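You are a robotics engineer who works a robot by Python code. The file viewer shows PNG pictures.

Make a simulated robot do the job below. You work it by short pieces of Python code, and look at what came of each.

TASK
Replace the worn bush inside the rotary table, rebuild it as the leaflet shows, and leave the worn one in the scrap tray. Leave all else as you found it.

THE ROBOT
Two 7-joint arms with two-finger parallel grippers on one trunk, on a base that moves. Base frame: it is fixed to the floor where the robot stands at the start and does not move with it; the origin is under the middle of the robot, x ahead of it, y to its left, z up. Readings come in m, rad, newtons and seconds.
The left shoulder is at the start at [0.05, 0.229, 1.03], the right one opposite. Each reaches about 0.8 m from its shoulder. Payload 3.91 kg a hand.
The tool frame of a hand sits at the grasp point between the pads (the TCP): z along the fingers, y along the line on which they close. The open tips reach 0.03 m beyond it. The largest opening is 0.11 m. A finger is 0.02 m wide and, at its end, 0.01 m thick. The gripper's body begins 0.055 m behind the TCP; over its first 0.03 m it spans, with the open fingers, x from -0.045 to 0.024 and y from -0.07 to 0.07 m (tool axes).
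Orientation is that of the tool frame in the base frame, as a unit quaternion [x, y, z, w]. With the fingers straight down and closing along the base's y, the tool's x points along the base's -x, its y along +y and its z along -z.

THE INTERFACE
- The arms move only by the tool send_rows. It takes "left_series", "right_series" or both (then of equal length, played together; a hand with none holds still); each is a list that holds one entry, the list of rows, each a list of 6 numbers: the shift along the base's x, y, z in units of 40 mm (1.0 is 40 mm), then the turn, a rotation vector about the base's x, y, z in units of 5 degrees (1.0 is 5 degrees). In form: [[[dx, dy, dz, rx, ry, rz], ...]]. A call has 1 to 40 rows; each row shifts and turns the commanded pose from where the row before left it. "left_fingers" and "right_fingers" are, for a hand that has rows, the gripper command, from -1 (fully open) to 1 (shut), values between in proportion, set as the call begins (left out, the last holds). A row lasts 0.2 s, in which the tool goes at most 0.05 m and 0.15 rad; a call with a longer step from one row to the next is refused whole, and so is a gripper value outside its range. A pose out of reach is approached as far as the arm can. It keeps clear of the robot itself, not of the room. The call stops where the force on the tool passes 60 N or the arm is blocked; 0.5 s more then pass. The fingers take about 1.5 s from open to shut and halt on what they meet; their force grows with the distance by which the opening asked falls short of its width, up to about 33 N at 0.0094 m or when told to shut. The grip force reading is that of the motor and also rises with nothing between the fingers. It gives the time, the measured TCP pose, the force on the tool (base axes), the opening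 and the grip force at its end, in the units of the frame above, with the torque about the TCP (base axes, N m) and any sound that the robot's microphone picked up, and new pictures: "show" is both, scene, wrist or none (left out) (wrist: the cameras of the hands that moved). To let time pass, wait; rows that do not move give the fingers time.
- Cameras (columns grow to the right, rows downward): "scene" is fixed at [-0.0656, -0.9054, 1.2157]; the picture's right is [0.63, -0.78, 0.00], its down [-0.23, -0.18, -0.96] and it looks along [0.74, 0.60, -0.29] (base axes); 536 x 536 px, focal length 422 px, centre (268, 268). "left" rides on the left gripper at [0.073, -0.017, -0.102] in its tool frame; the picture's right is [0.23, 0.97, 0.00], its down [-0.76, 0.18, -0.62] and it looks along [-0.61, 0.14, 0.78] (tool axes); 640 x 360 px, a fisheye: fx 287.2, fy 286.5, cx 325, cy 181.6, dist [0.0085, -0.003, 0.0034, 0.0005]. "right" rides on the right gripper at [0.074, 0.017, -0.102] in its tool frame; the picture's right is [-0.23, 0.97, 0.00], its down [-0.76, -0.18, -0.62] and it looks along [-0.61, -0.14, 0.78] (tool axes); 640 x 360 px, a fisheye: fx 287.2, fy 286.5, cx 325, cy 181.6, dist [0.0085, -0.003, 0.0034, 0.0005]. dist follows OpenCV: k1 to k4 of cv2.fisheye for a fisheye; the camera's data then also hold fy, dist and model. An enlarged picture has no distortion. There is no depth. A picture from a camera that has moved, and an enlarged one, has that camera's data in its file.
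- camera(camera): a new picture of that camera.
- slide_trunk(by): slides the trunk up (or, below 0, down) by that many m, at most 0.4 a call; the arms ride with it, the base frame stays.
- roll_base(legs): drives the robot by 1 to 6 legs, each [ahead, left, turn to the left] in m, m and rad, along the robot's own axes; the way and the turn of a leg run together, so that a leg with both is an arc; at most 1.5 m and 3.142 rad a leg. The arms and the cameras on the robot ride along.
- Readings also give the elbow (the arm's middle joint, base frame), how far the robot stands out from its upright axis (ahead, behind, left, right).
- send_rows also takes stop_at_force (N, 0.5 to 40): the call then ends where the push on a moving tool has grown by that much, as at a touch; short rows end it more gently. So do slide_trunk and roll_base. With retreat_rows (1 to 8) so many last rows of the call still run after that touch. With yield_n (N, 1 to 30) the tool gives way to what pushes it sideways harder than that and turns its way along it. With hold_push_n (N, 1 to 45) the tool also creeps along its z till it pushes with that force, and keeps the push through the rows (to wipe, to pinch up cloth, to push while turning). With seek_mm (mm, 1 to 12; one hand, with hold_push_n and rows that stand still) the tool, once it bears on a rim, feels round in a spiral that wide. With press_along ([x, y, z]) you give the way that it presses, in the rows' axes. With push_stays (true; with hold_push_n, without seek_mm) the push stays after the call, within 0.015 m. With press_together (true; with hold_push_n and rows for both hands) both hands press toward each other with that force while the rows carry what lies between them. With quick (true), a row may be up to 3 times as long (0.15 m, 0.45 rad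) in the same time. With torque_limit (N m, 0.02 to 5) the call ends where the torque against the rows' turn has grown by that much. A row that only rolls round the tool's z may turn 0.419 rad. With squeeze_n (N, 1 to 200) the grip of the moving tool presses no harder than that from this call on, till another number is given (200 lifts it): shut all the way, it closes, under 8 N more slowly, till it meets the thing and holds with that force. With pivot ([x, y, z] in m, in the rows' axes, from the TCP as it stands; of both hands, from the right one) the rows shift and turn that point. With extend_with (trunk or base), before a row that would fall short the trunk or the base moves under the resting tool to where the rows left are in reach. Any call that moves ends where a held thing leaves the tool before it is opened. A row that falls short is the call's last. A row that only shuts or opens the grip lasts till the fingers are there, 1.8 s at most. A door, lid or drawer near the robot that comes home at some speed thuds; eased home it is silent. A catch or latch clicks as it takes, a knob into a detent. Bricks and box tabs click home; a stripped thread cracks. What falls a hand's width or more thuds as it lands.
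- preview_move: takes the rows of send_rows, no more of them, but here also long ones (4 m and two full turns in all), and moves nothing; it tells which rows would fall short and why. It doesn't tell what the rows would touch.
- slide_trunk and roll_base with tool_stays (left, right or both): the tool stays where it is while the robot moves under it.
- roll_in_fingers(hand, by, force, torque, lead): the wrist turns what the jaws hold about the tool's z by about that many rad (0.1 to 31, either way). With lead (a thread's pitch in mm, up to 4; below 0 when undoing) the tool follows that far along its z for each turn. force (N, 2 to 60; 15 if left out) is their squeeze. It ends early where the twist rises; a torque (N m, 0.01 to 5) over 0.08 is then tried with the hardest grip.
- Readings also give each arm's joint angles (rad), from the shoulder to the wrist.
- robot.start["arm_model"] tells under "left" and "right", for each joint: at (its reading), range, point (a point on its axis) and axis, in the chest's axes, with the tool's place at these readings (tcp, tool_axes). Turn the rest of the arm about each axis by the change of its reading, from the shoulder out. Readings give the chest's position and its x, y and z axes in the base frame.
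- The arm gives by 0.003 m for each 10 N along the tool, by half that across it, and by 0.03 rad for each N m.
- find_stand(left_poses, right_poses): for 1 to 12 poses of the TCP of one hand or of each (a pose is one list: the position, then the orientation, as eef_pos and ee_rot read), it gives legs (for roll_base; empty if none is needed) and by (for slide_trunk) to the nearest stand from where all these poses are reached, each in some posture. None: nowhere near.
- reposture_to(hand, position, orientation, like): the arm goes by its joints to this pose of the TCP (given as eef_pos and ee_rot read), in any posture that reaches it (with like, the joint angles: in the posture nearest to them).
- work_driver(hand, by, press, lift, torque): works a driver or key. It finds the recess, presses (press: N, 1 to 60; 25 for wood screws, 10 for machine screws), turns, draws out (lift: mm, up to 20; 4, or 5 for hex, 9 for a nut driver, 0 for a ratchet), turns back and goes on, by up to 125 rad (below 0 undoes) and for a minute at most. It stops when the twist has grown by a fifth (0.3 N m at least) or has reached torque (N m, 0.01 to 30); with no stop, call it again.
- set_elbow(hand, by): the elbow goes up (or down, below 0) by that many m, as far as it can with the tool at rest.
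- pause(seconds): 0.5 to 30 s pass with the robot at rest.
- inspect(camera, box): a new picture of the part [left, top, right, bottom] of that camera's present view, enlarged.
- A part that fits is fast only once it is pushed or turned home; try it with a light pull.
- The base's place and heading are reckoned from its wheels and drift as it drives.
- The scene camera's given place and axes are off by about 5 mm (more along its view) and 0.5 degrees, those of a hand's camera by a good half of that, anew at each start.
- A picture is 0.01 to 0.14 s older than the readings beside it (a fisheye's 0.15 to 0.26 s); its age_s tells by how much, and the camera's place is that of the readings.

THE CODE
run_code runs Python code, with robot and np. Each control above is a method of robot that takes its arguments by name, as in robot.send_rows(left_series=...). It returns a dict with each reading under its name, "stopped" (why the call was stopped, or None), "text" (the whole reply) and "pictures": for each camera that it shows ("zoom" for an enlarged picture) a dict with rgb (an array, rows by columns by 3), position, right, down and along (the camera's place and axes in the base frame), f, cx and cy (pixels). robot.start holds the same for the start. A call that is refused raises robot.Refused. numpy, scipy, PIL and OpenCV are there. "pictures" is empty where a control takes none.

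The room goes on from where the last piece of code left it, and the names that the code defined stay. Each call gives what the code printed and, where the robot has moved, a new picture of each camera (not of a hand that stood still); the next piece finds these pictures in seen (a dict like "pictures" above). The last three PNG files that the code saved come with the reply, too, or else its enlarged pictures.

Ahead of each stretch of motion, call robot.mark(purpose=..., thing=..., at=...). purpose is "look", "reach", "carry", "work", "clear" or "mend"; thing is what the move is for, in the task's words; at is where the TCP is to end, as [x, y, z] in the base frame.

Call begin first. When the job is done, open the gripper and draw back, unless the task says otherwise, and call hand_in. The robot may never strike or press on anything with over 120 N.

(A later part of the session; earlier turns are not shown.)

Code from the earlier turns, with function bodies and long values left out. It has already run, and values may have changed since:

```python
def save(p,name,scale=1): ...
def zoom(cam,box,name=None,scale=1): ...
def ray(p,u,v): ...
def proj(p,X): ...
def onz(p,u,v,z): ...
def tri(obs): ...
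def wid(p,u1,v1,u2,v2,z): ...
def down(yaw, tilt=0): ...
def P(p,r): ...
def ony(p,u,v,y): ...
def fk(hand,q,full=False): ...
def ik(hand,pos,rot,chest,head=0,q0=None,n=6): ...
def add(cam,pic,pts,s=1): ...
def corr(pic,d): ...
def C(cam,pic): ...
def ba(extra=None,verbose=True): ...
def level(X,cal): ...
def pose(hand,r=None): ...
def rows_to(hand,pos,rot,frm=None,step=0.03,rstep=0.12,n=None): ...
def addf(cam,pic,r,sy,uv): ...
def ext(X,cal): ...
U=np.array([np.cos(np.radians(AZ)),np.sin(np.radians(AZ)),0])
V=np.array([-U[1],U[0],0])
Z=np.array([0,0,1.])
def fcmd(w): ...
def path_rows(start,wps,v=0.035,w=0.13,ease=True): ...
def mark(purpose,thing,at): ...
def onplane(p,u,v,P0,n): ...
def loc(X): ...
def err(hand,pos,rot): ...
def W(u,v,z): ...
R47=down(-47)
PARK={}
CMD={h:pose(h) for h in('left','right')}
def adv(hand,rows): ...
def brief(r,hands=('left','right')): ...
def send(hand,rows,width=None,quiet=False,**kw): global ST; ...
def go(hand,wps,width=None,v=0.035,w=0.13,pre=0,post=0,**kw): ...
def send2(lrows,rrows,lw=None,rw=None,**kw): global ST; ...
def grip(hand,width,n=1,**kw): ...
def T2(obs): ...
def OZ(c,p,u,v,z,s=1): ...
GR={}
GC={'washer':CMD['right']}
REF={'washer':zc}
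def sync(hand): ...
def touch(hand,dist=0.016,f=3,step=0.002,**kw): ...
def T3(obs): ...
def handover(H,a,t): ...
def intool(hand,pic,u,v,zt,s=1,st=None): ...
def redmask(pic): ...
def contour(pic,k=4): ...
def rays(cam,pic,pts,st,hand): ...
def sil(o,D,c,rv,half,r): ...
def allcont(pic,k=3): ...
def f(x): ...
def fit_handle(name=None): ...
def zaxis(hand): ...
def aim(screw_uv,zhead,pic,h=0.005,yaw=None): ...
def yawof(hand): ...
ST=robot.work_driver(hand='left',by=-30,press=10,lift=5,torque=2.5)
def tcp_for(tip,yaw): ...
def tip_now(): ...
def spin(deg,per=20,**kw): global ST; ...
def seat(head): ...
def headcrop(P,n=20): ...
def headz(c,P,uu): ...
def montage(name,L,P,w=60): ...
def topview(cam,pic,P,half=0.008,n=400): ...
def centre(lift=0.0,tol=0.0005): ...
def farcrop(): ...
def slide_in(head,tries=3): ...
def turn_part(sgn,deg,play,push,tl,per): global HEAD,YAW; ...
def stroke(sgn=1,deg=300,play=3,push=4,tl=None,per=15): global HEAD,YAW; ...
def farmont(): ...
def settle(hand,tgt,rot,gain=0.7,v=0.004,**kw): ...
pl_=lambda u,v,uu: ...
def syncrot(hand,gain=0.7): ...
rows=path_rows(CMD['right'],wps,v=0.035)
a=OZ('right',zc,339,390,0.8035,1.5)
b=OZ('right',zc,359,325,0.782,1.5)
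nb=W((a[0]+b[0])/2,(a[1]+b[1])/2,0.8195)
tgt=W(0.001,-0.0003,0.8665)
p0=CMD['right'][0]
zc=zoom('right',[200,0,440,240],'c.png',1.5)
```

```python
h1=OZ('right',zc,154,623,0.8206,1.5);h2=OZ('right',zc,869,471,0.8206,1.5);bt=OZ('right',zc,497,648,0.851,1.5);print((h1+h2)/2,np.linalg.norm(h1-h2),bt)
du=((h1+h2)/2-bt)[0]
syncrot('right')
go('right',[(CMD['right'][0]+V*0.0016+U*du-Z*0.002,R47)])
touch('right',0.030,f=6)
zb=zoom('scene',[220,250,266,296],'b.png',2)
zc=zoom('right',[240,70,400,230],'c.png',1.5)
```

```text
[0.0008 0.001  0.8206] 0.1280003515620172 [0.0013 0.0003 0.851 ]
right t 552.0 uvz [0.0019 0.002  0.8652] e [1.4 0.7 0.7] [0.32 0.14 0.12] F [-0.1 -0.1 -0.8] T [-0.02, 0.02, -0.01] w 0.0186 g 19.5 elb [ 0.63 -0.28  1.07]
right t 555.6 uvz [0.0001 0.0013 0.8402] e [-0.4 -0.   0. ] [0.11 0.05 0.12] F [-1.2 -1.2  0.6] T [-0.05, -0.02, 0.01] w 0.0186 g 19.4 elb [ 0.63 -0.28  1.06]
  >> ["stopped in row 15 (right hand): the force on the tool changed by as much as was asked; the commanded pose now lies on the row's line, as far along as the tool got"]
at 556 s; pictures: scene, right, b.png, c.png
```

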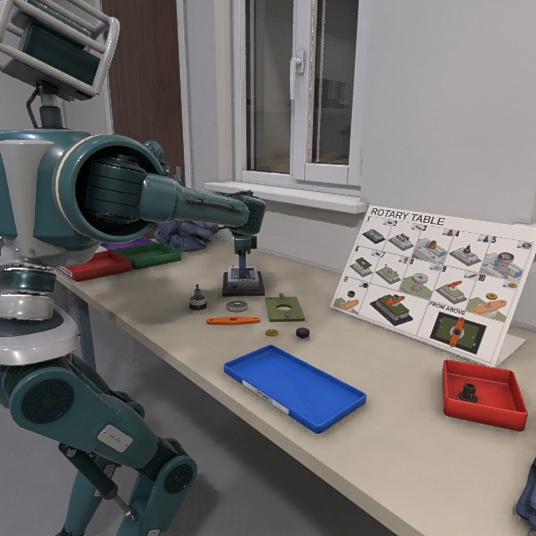

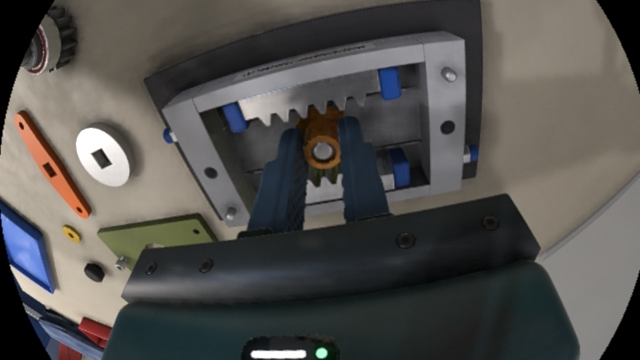

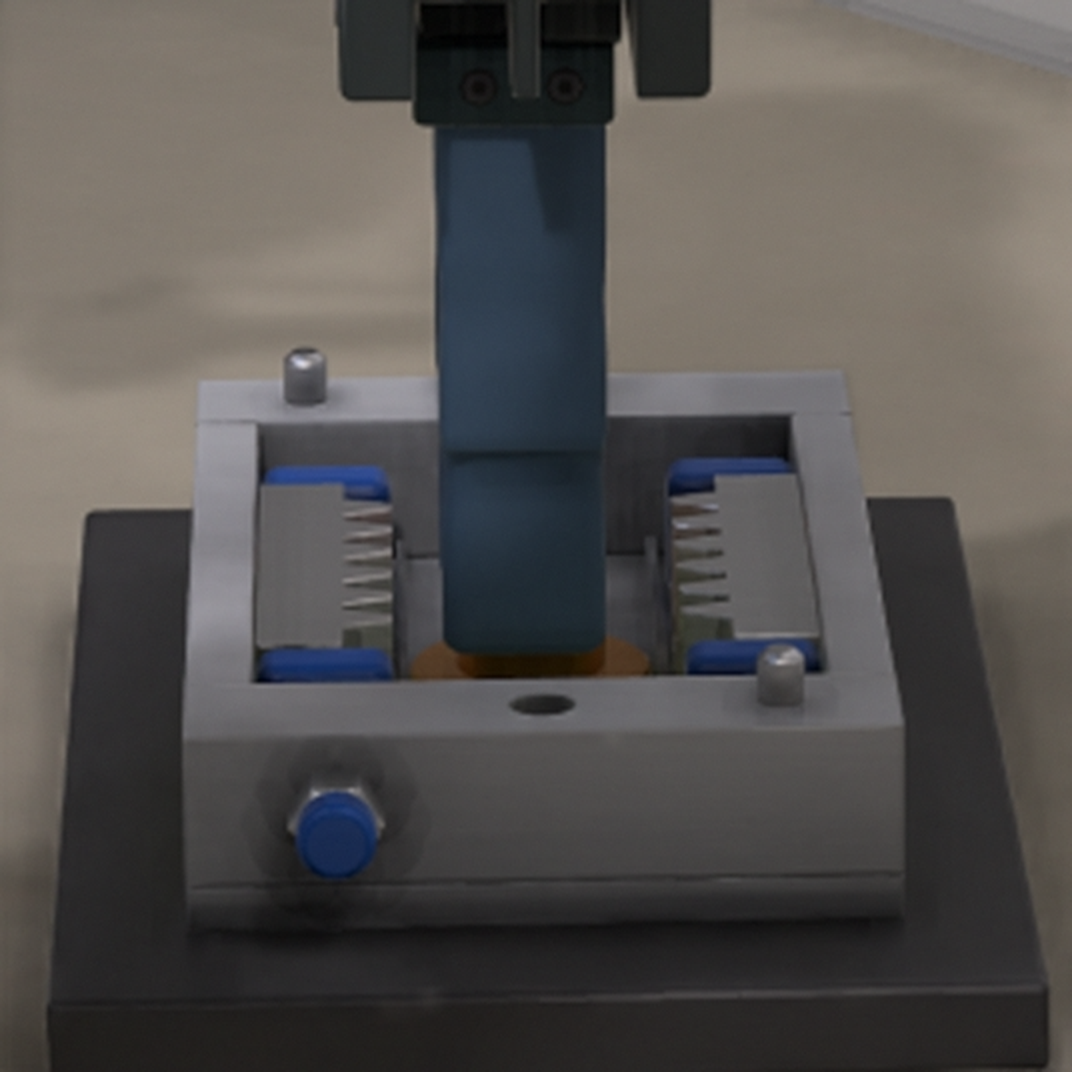

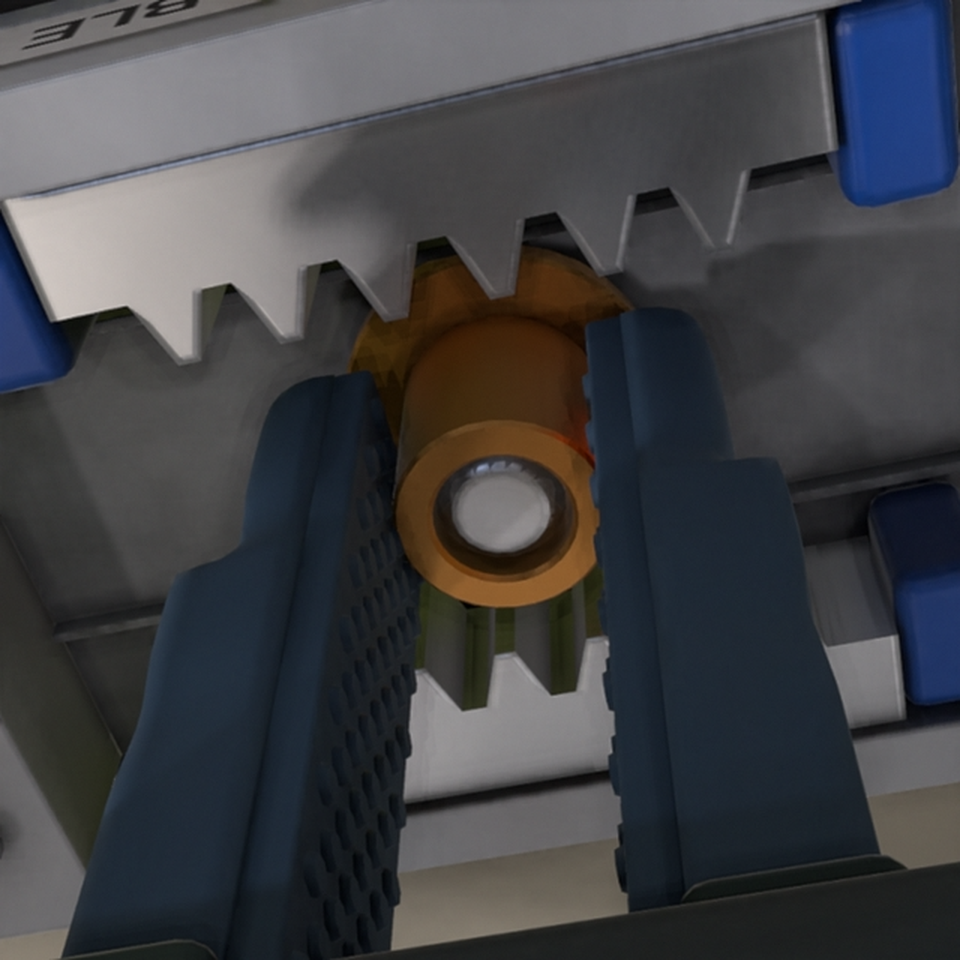

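```python
def press(hand,f,n=5):
    c=CMD[hand]; send(hand,[[0.0]*6]*n,hold_push_n=f,quiet=True); CMD[hand]=(np.r_[c[0][:2],pose(hand)[0][2]],c[1]); brief(ST,(hand,))
mark('work','new bush',pose('right')[0])
press('right',15)
zc=zoom('right',[240,70,400,230],'a.png',1.2)
c=CMD['right']
send('right',[[0,0,0.001/0.04,0,0,0]]*6+[[0.0]*6]*2,stop_at_force=25)
zc=zoom('right',[240,70,400,230],'c.png',1.2)
```

```text
right t 556.8 uvz [0.0001 0.0014 0.84  ] e [-0.4  0.1  0. ] [-0.    0.    0.12] F [-3.  -2.8 12.9] T [-0.11, 0.01, -0.02] w 0.0186 g 19.0 elb [ 0.63 -0.28  1.06]
right t 558.6 uvz [0.     0.0013 0.84  ] e [-0.5  0.  -6. ] [-0.    0.    0.12] F [-1.5 -3.1  3.8] T [-0.08, -0.04, 0.02] w 0.0186 g 19.5 elb [ 0.64 -0.28  1.06]
at 559 s; pictures: scene, a.png, c.png
```

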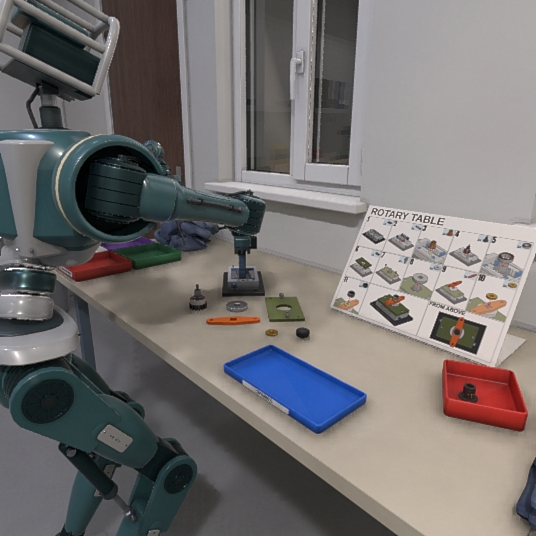

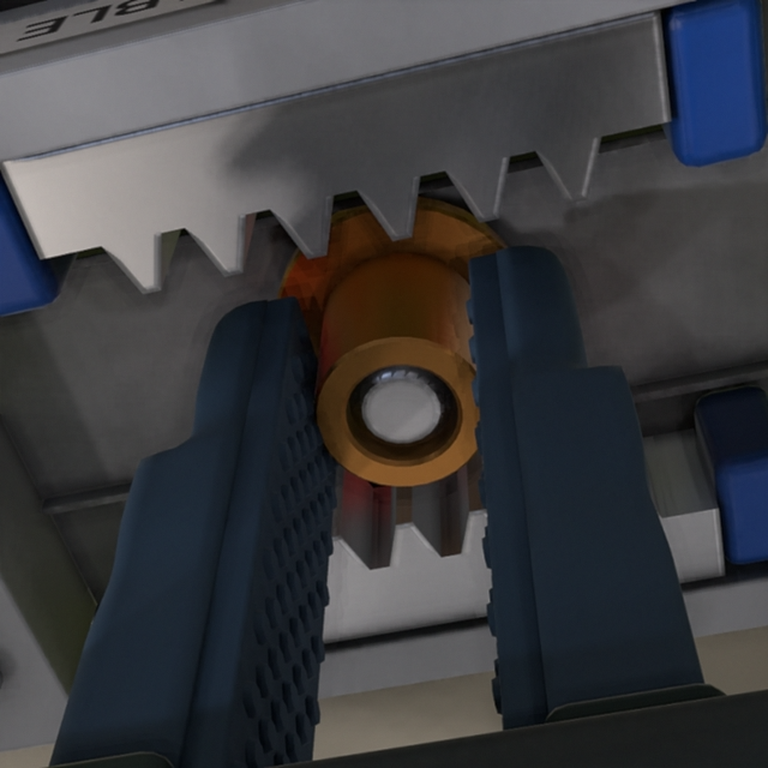

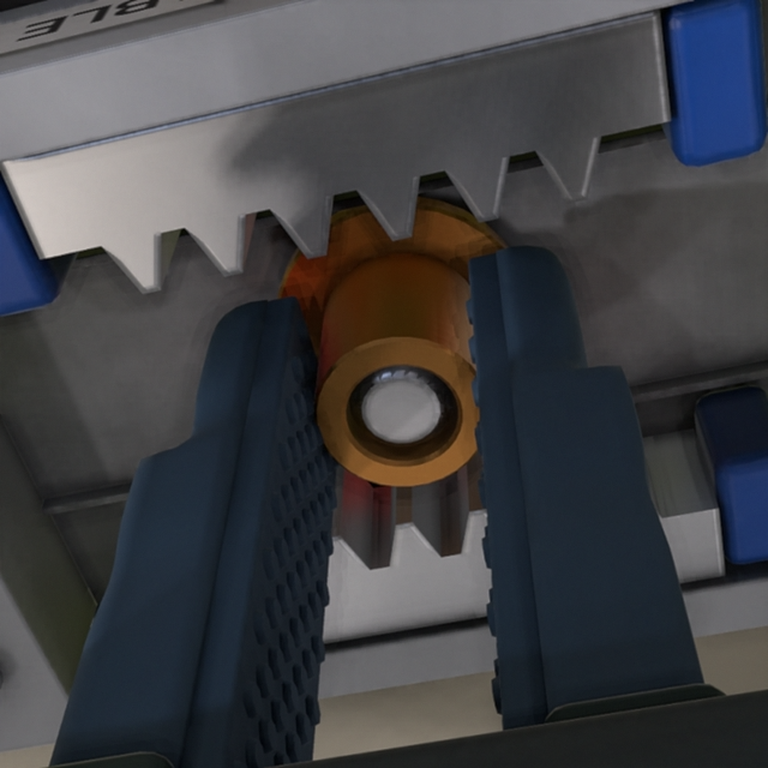

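```python
send('right',[[0,0,0.001/0.04,0,0,0]]*5+[[0.0]*6]*2)
zc=zoom('right',[240,70,400,230],'c.png',1.2)
```

```text
right t 560.1 uvz [0.0004 0.0031 0.8442] e [-0.1  1.8 -6.8] [ 0.11  0.05 -0.03] F [-1.3 -3.  -1.1] T [-0.05, -0.03, 0.01] w 0.0186 g 19.6 elb [ 0.63 -0.28  1.06]
at 560 s; pictures: scene, c.png
```

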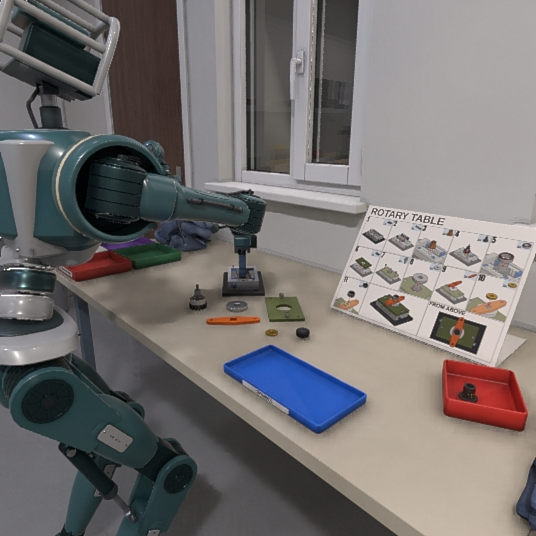

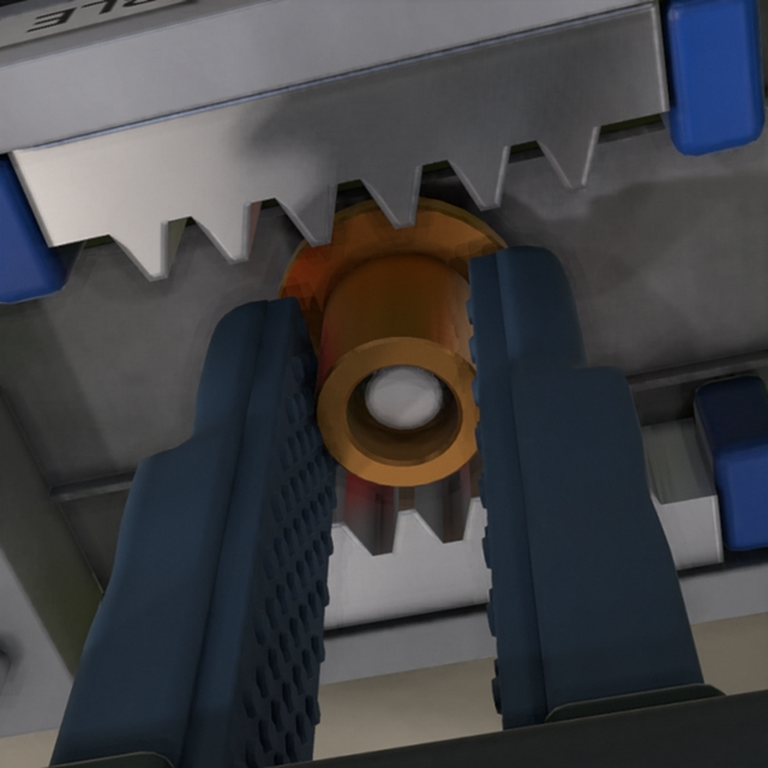

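```python
CMD['right']=(np.r_[CMD['right'][0][:2],pose('right')[0][2]]+V*0.002,CMD['right'][1])
go('right',[(CMD['right'][0]-V*0.0025-Z*0.001,R47)],quiet=True)
touch('right',0.010,f=4)
mark('clear','new bush',W(0,0,0.88))
grip('right',0.034)
zc=zoom('right',[240,70,400,230],'a.png',1.2)
sync('right')
pp=PARK['pinion'][0]
mark('reach','pinion of the rotary table',pp)
go('right',[(np.r_[CMD['right'][0][:2],0.885],R47),(W(-0.11,0.08,0.905),R47),(pp+Z*0.045,R47),(pp+Z*0.012,R47)],v=0.025)
settle('right',pp+Z*0.0003,R47)
zc=zoom('right',[200,0,440,240],'c.png',1.5)
zb=zoom('scene',[213,240,273,300],'b.png',2)
```

```text
right t 562.0 uvz [0.0006 0.0011 0.8405] e [0.1 0.3 0. ] [0.32 0.14 0.08] F [-1.1  2.9  0.9] T [0.04, 0.02, -0.01] w 0.0186 g 19.2 elb [ 0.63 -0.28  1.06]
  >> ["stopped in row 4 (right hand): the force on the tool changed by as much as was asked; the commanded pose now lies on the row's line, as far along as the tool got"]
right t 562.7 uvz [ 0.0023 -0.0006  0.8401] e [ 1.8 -1.4 -0.4] [0.36 0.03 0.08] F [ 0.2 -0.6  0. ] T [-0.03, 0.0, -0.05] w 0.034 g 0.0 elb [ 0.63 -0.28  1.06]
right t 565.9 uvz [-0.1698  0.125   0.86  ] e [0.  0.8 1.1] [ 0.2  -0.16  0.08] F [-0.8  0.3 -0.2] T [0.0, -0.02, 0.03] w 0.034 g 0.0 elb [ 0.6  -0.4   1.04]
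right t 567.5 uvz [-0.1733  0.1251  0.8482] e [-3.4  0.9  1. ] [ 0.26 -0.01  0.08] F [ 0.2 -0.8  0.1] T [0.01, 0.01, 0.02] w 0.034 g 0.2 elb [ 0.59 -0.4   1.03]
at 568 s; pictures: scene, right, a.png, c.png, b.png
```

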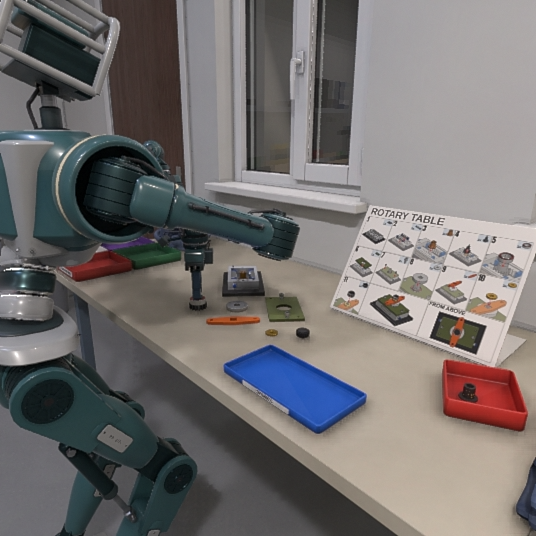

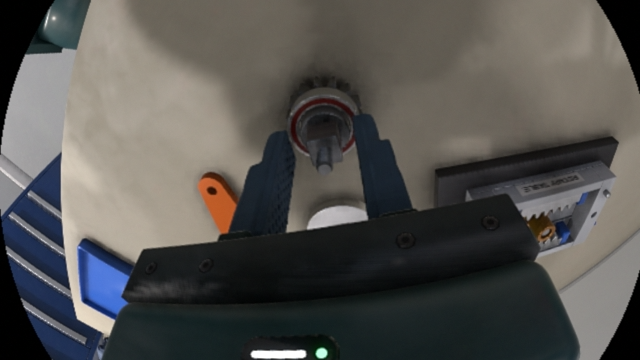

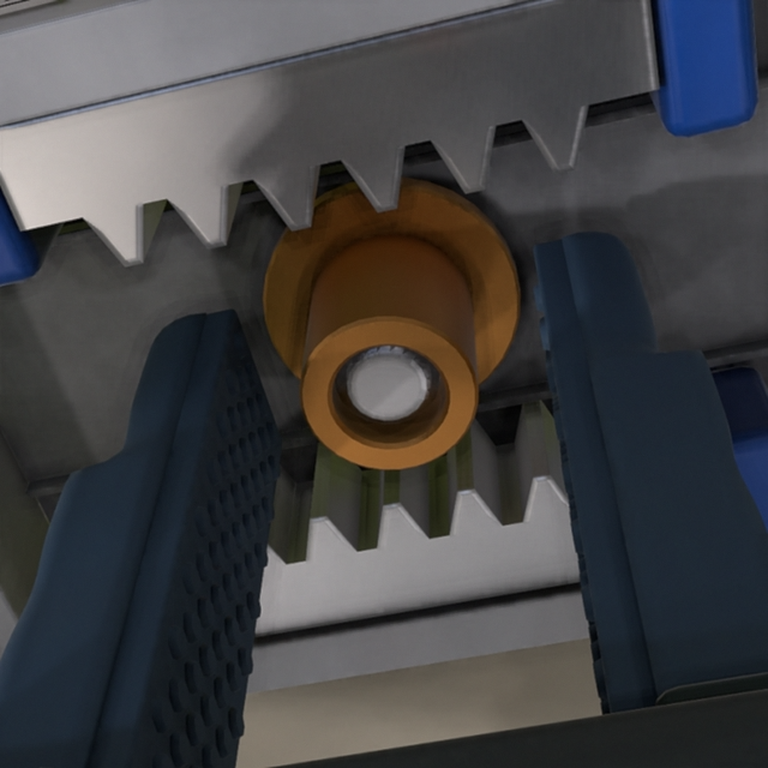

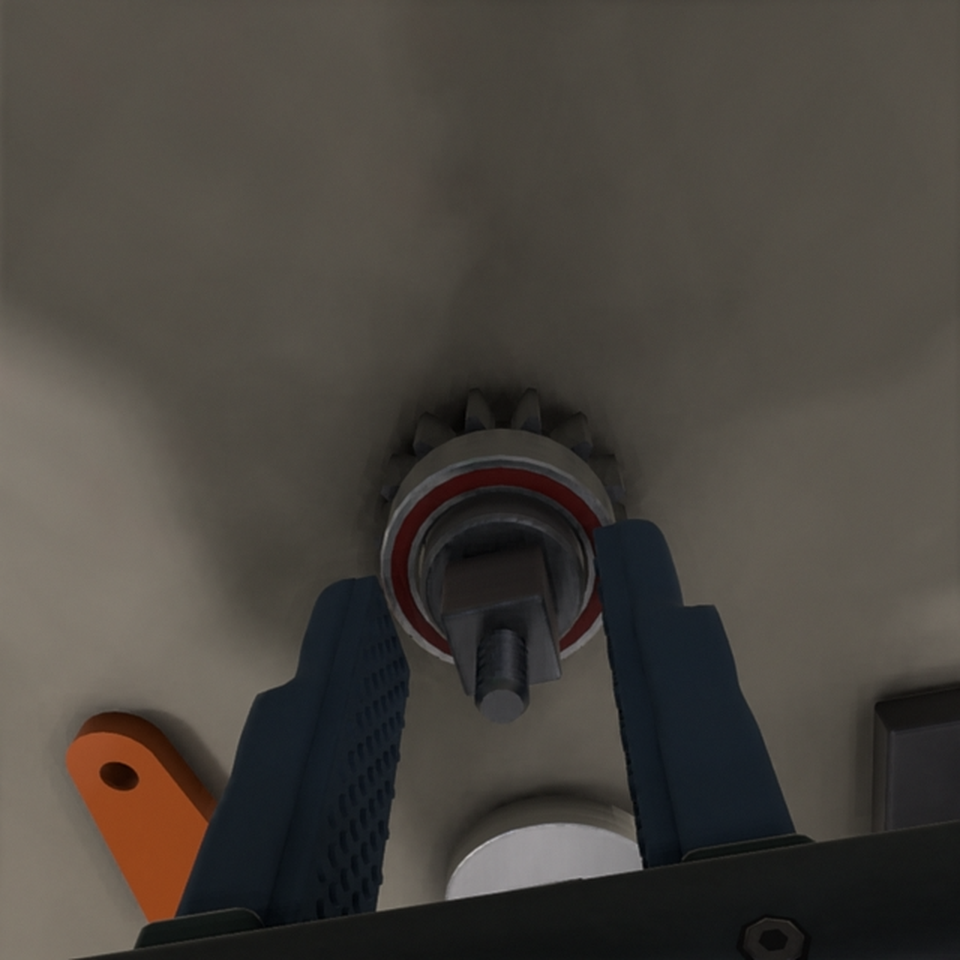

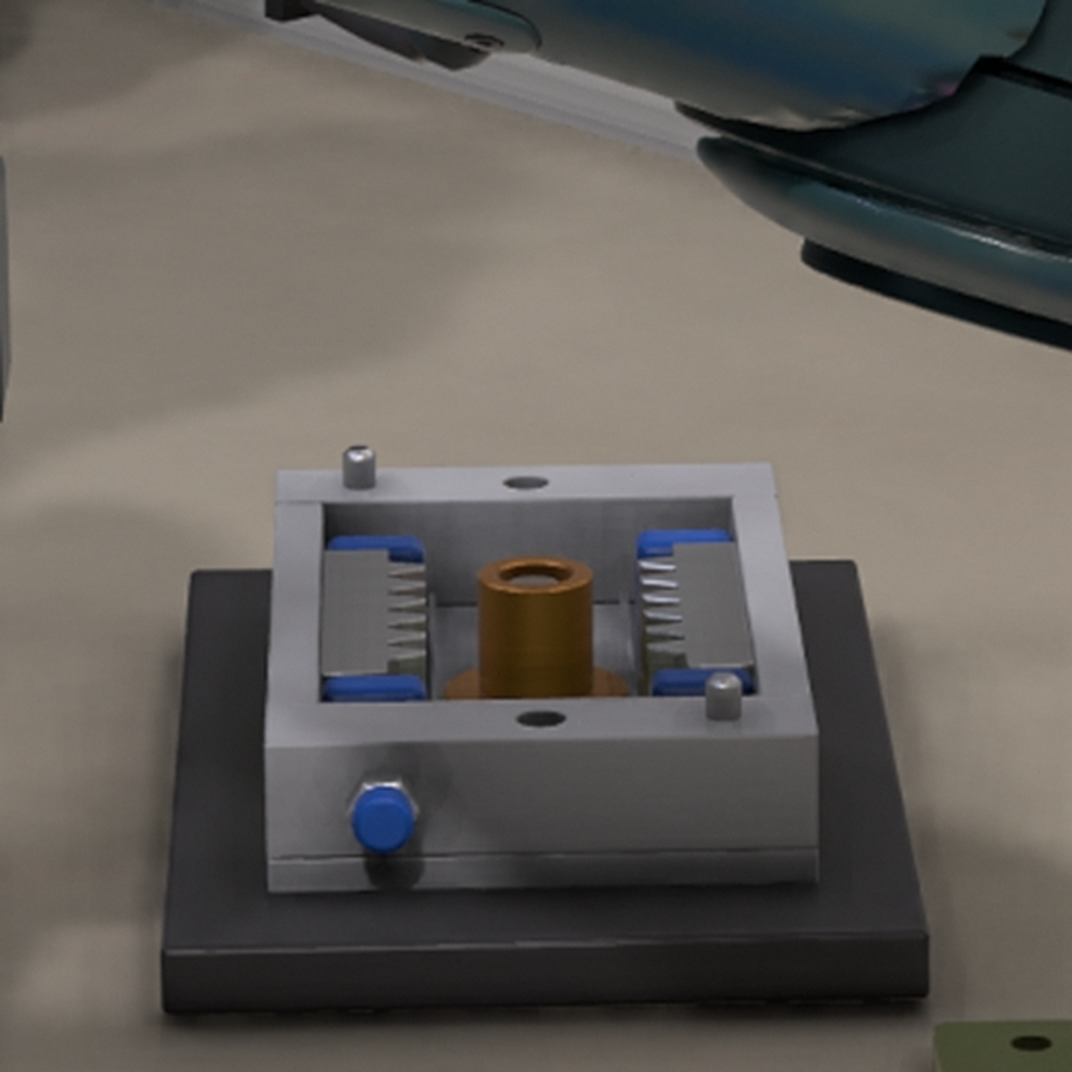

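```python
import inspect as _i
for k in ['pinion','pinion_up','pinion_park','mesh','pinion_s','open_top']:
    v=REF[k]; print(k,type(v), (list(v.keys()) if isinstance(v,dict) else len(v)))
print(PARK['pinion'],GR['pinion'],GC['pinion'])
zz=zoom('right',[200,0,440,240],'a.png',1.5)
brief(ST)
try:
    save(REF['pinion'],'b.png',1.5); save(REF['pinion_s'],'c.png',2)
except Exception as e: print(e)
```

```text
pinion <class 'dict'> ['position', 'right', 'down', 'along', 'f', 'cx', 'cy', 'age_s', 'rgb']
pinion_up <class 'tuple'> 3
pinion_park <class 'dict'> ['position', 'right', 'down', 'along', 'f', 'cx', 'cy', 'age_s', 'rgb']
mesh <class 'dict'> ['position', 'right', 'down', 'along', 'f', 'cx', 'cy', 'age_s', 'rgb']
pinion_s <class 'dict'> ['position', 'right', 'down', 'along', 'f', 'cx', 'cy', 'age_s', 'rgb']
open_top <class 'dict'> ['position', 'right', 'down', 'along', 'f', 'cx', 'cy', 'age_s', 'rgb']
(array([ 0.6418, -0.1039,  0.8469]), Rotation.from_matrix(array([[-0.6803,  0.7329,  0.0045],
                            [ 0.7329,  0.6803,  0.0002],
                            [-0.0029,  0.0034, -1.    ]]))) (array([ 0.8516, -0.0794,  0.8696]), Rotation.from_matrix(array([[-0.6803,  0.7329,  0.0045],
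                            [ 0.7329,  0.6803,  0.0002],
                            [-0.0029,  0.0034, -1.    ]]))) (array([ 0.8512, -0.0779,  0.869 ]), Rotation.from_matrix(array([[-0.682 ,  0.7314, -0.    ],
                            [ 0.7314,  0.682 , -0.    ],
                            [-0.    , -0.    , -1.    ]])))
left t 567.5 uvz [0.1236 0.2228 0.9995] e [-1.7 -0.7 -0.5] [ 0.48 -0.23 -0.04] F [-0.  -0.8 -0.2] T [0.03, -0.04, -0.01] w 0.0791 g 32.7 elb [0.57 0.44 1.1 ]
right t 567.5 uvz [-0.1733  0.1251  0.8482] e [-3.4  0.9  1. ] [ 0.26 -0.01  0.08] F [ 0.2 -0.8  0.1] T [0.01, 0.01, 0.02] w 0.034 g 0.2 elb [ 0.59 -0.4   1.03]
at 568 s; pictures: a.png, b.png, c.png
```

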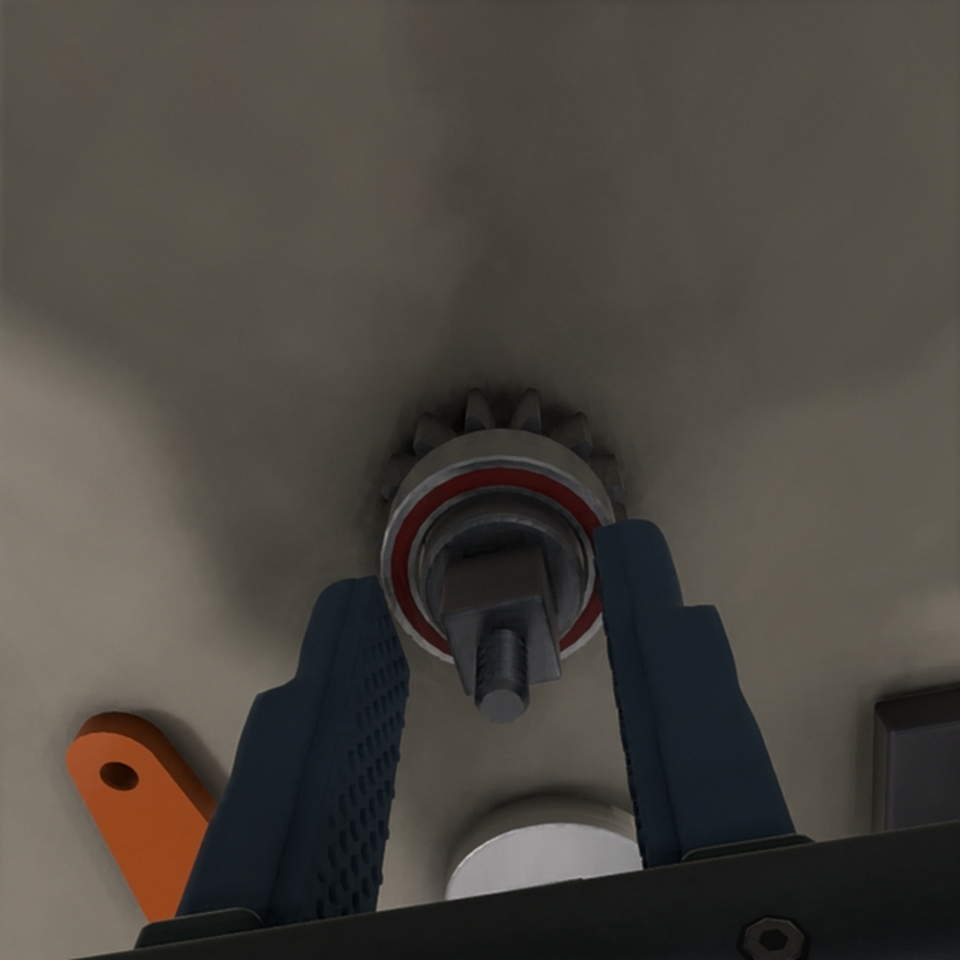

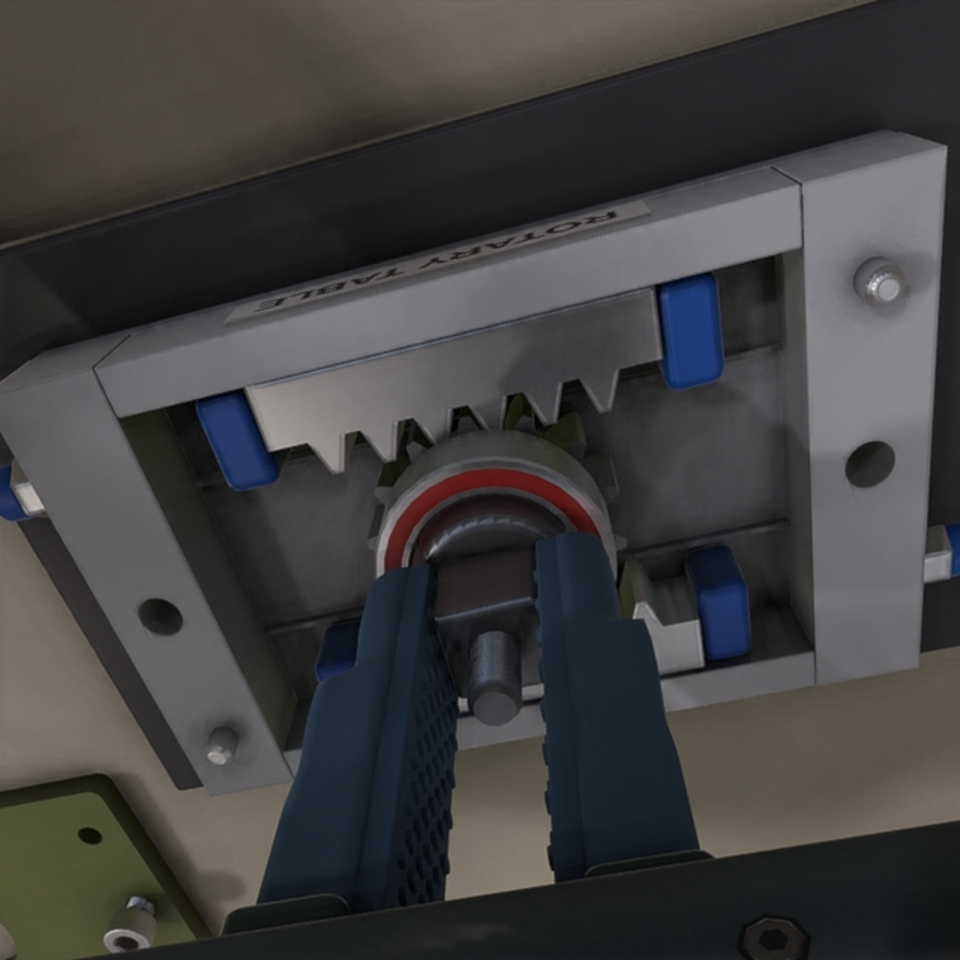

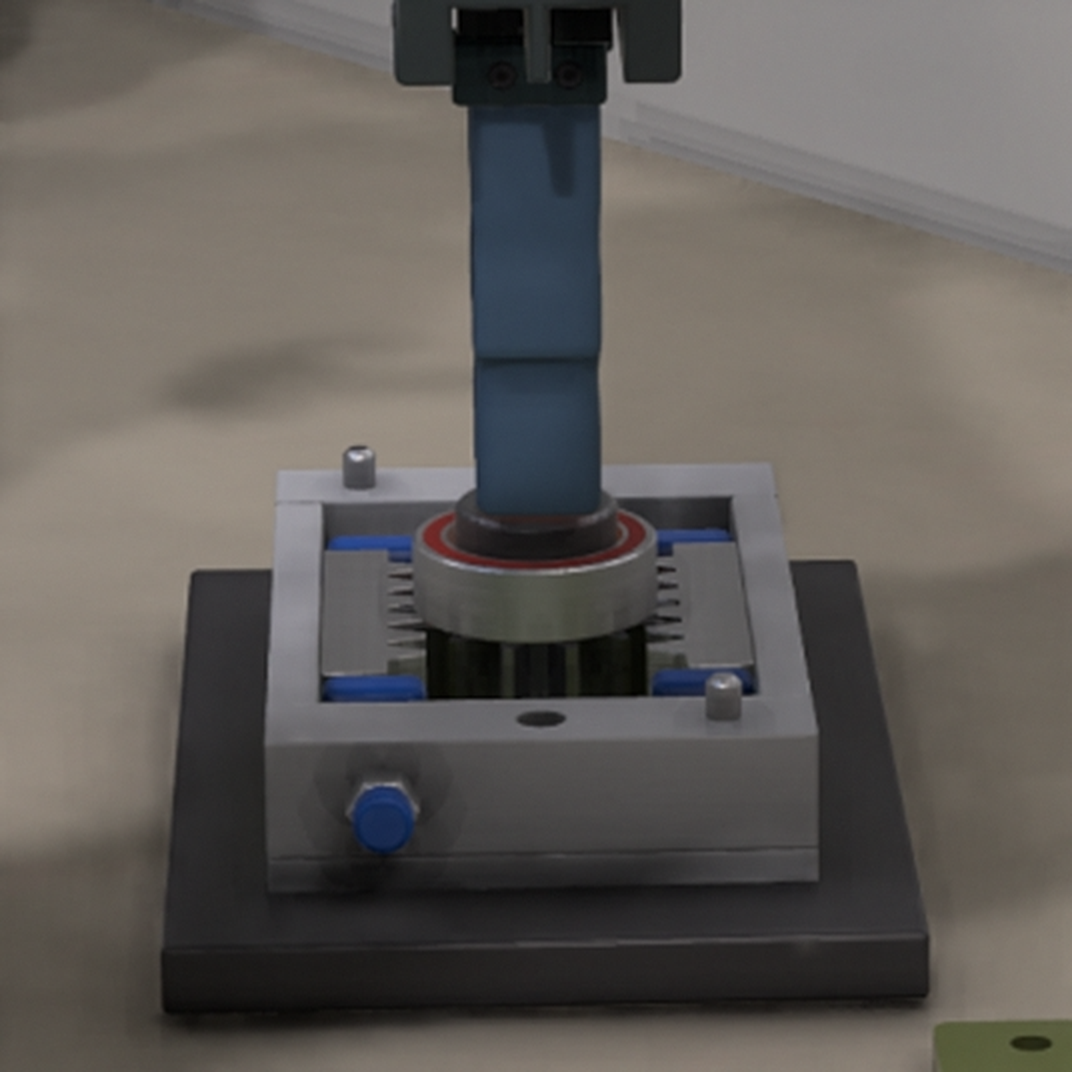

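```python
tg=CMD['right'][0]+U*0.001
mark('reach','pinion',tg)
go('right',[(tg,R47)],width=0.0,v=0.002,post=4,squeeze_n=22)
za=zoom('right',[200,0,440,240],'a.png',1.5)
print(ST['right_width'])
```

```text
right t 569.5 uvz [-0.1704  0.1256  0.8465] e [-1.5  1.3 -0.7] [ 0.15 -0.06  0.23] F [-0.2  0.2 -0.6] T [-0.02, 0.01, 0.06] w 0.0155 g 20.1 elb [ 0.59 -0.4   1.03]
0.0155
at 570 s; pictures: scene, right, a.png
```

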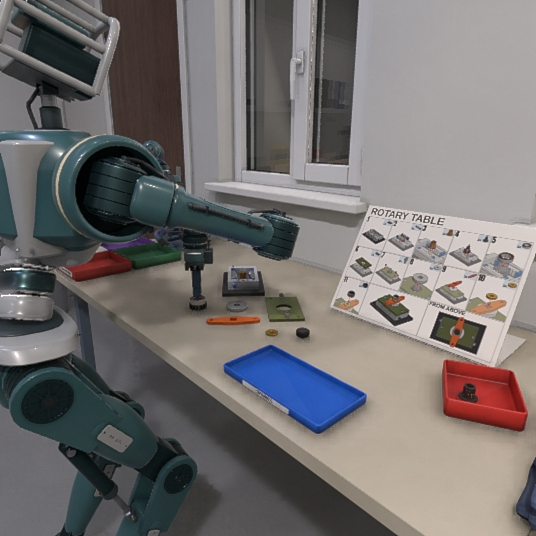

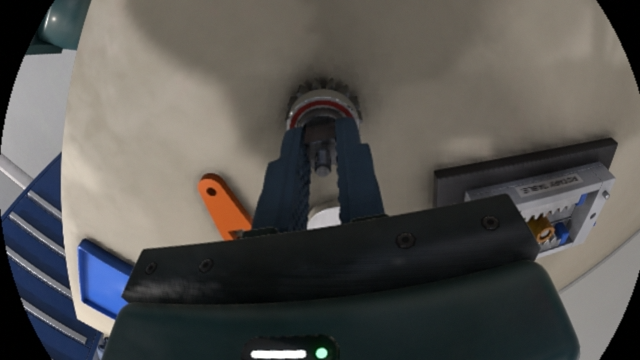

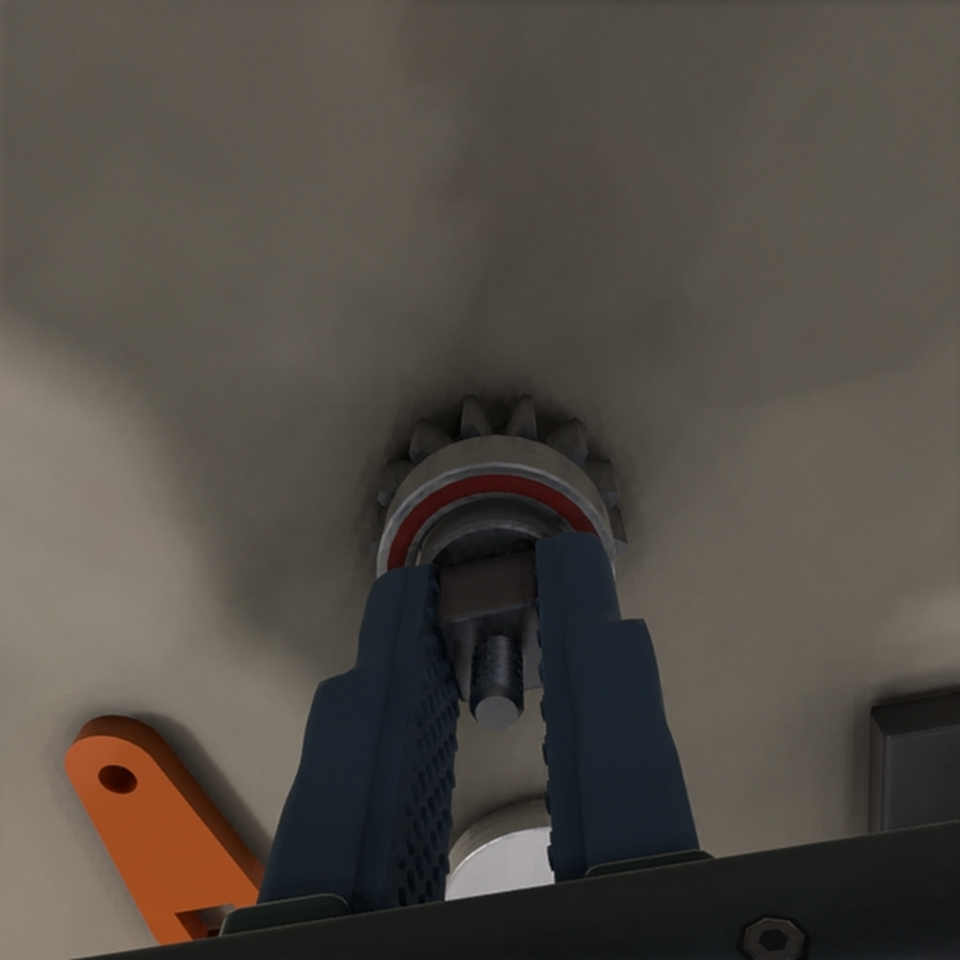

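```python
p=CMD['right'][0]; l=loc(p)
hov=W(0.0003,-0.0004,0.903)
mark('carry','pinion',W(0.0003,-0.0004,0.8696))
go('right',[(W(l[0],l[1],0.870),R47),(W(-0.15,0.11,0.905),R47),(W(-0.06,0.045,0.922),R47),(W(-0.008,0.005,0.918),R47),(hov,R47)],v=0.028)
za=zoom('right',[200,0,440,240],'a.png',1.5)
zs=zoom('scene',[213,240,273,300],'b.png',2)
print([type(x) for x in REF['pinion_up']])
```

```text
right t 572.4 uvz [-0.0002 -0.0017  0.9034] e [-0.5 -1.3  0.4] [ 0.15 -0.06  0.23] F [ 0.1  0.1 -2.5] T [0.01, 0.03, 0.01] w 0.0155 g 20.0 elb [ 0.64 -0.29  1.09]
[<class 'dict'>, <class 'dict'>, <class 'tuple'>]
at 572 s; pictures: scene, right, a.png, b.png
```

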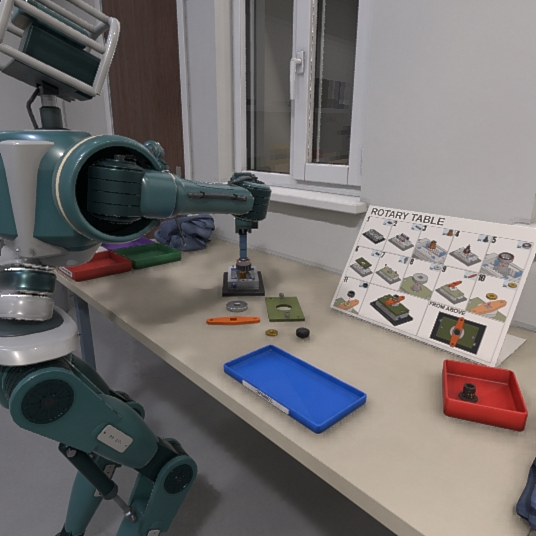

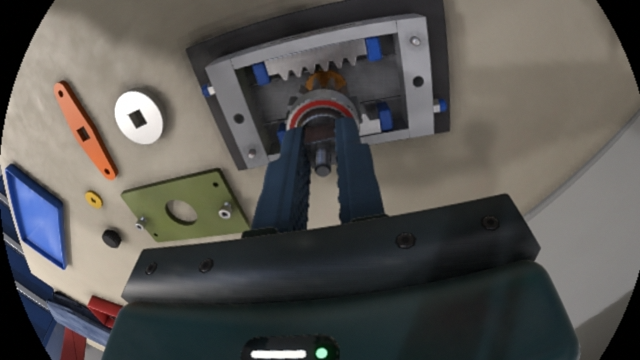

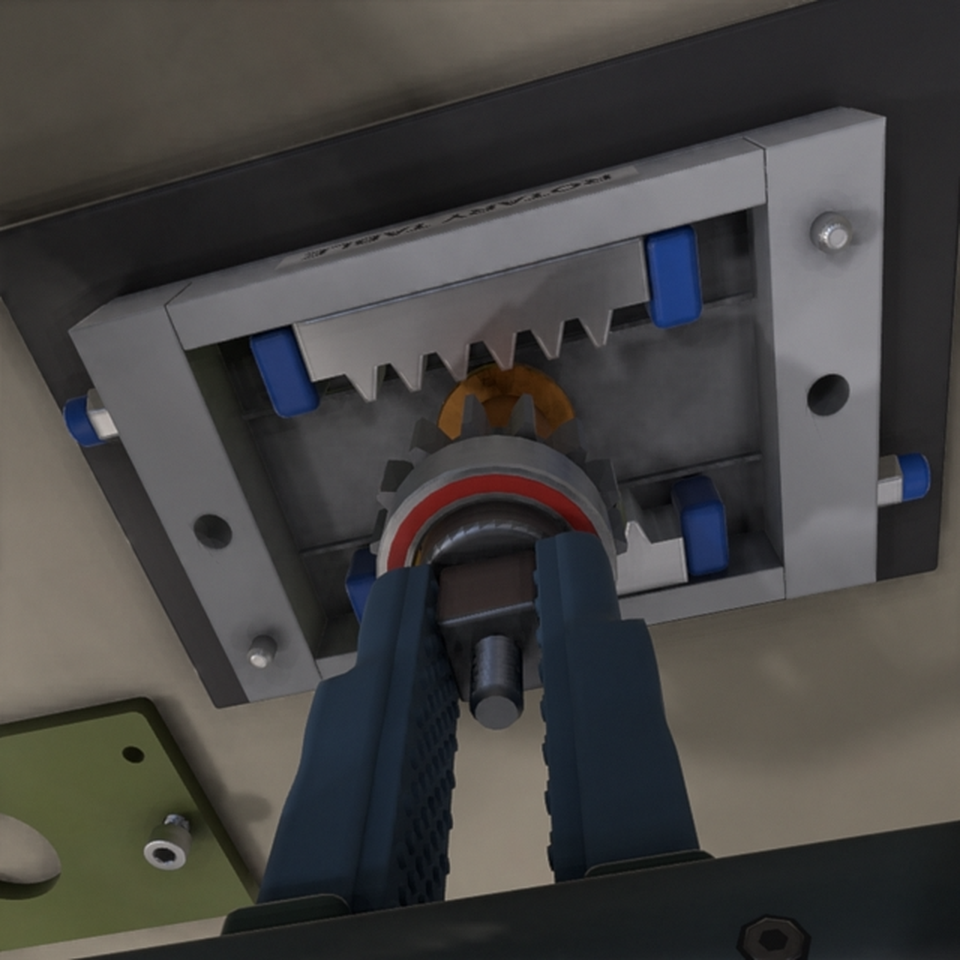

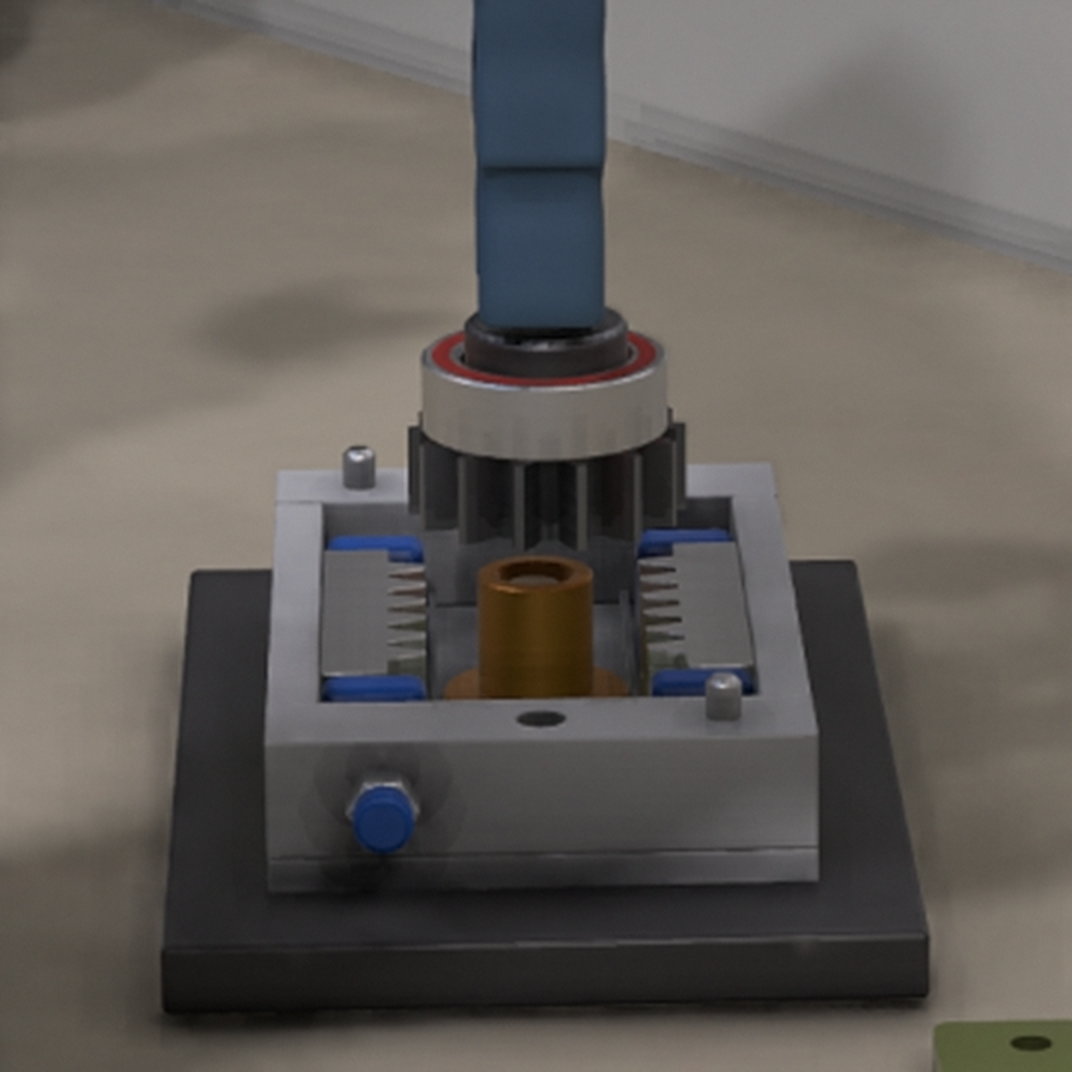

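```python
pu=REF['pinion_up']; print(loc(pu[2][0]))
# housing holes in the seated reference and now
ref=REF['pinion']
a=OZ('right',ref,160,616,0.8206,1.5); b=OZ('right',ref,870,464,0.8206,1.5); print('ref',a,b,(a+b)/2)
a=OZ('right',za,212,531,0.8206,1.5); b=OZ('right',za,828,394,0.8206,1.5); print('now',a,b,(a+b)/2)
print('stud ref',OZ('right',ref,494,708,0.8705,1.5),'stud now',OZ('right',za,496,712,0.8705+0.9034-0.8696+0.0004,1.5))
print('gear teeth now',OZ('right',za,470,396,0.9034-0.0665,1.5),OZ('right',za,528,396,0.9034-0.0665,1.5))
print('rack tooth now',OZ('right',za,505,367,0.8186,1.5),OZ('right',za,459,379,0.8186,1.5),OZ('right',za,553,357,0.8186,1.5))
save(pu[0],'b.png',1.5)
```

```text
[-0.0001 -0.      0.8996]
ref [-0.0646  0.0007  0.8206] [0.0648 0.0002 0.8206] [0.0001 0.0004 0.8206]
now [-0.0644  0.0017  0.8206] [0.0656 0.0015 0.8206] [0.0006 0.0016 0.8206]
stud ref [-0.0001  0.0007  0.8705] stud now [-0.0011  0.0003  0.9047]
gear teeth now [-0.0013  0.0218  0.8369] [0.0088 0.0194 0.8369]
rack tooth now [0.0048 0.0202 0.8186] [-0.0046  0.02    0.8186] [0.0143 0.0199 0.8186]
at 572 s; pictures: b.png
```

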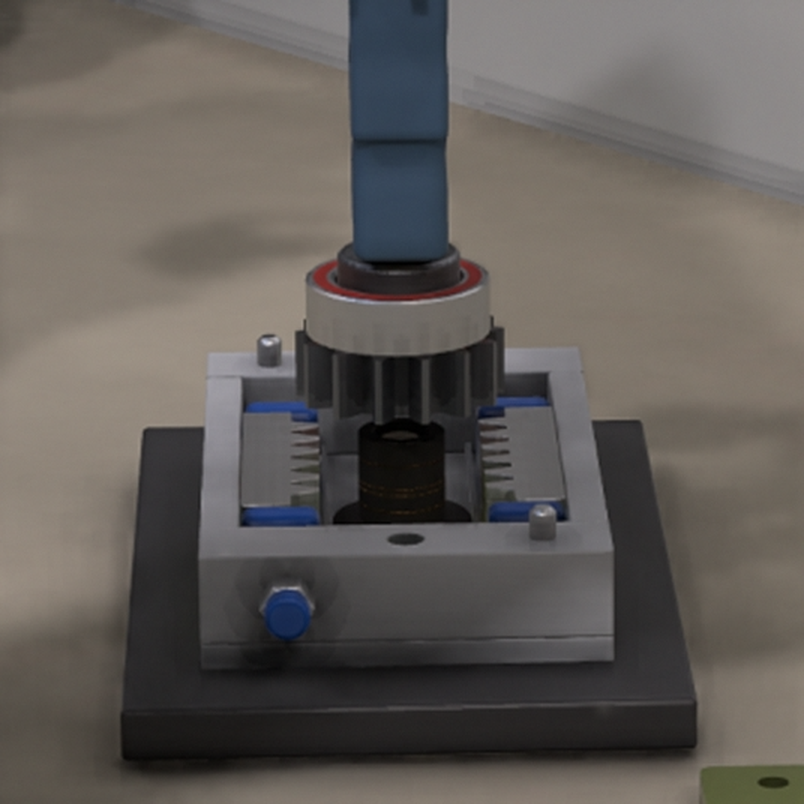

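```python
settle('right',W(0.0010,0.0,0.8945),R47,gain=0.7,v=0.004)
za=zoom('right',[200,0,440,240],'a.png',1.5)
zs=zoom('scene',[213,240,273,300],'b.png',2)
```

```text
right t 573.6 uvz [0.0002 0.0018 0.8933] e [-0.8  1.8 -1.2] [ 0.15 -0.06  0.23] F [-0.1 -0.1 -3.1] T [-0.01, -0.02, -0.03] w 0.0155 g 19.5 elb [ 0.64 -0.29  1.08]
at 574 s; pictures: scene, right, a.png, b.png
```

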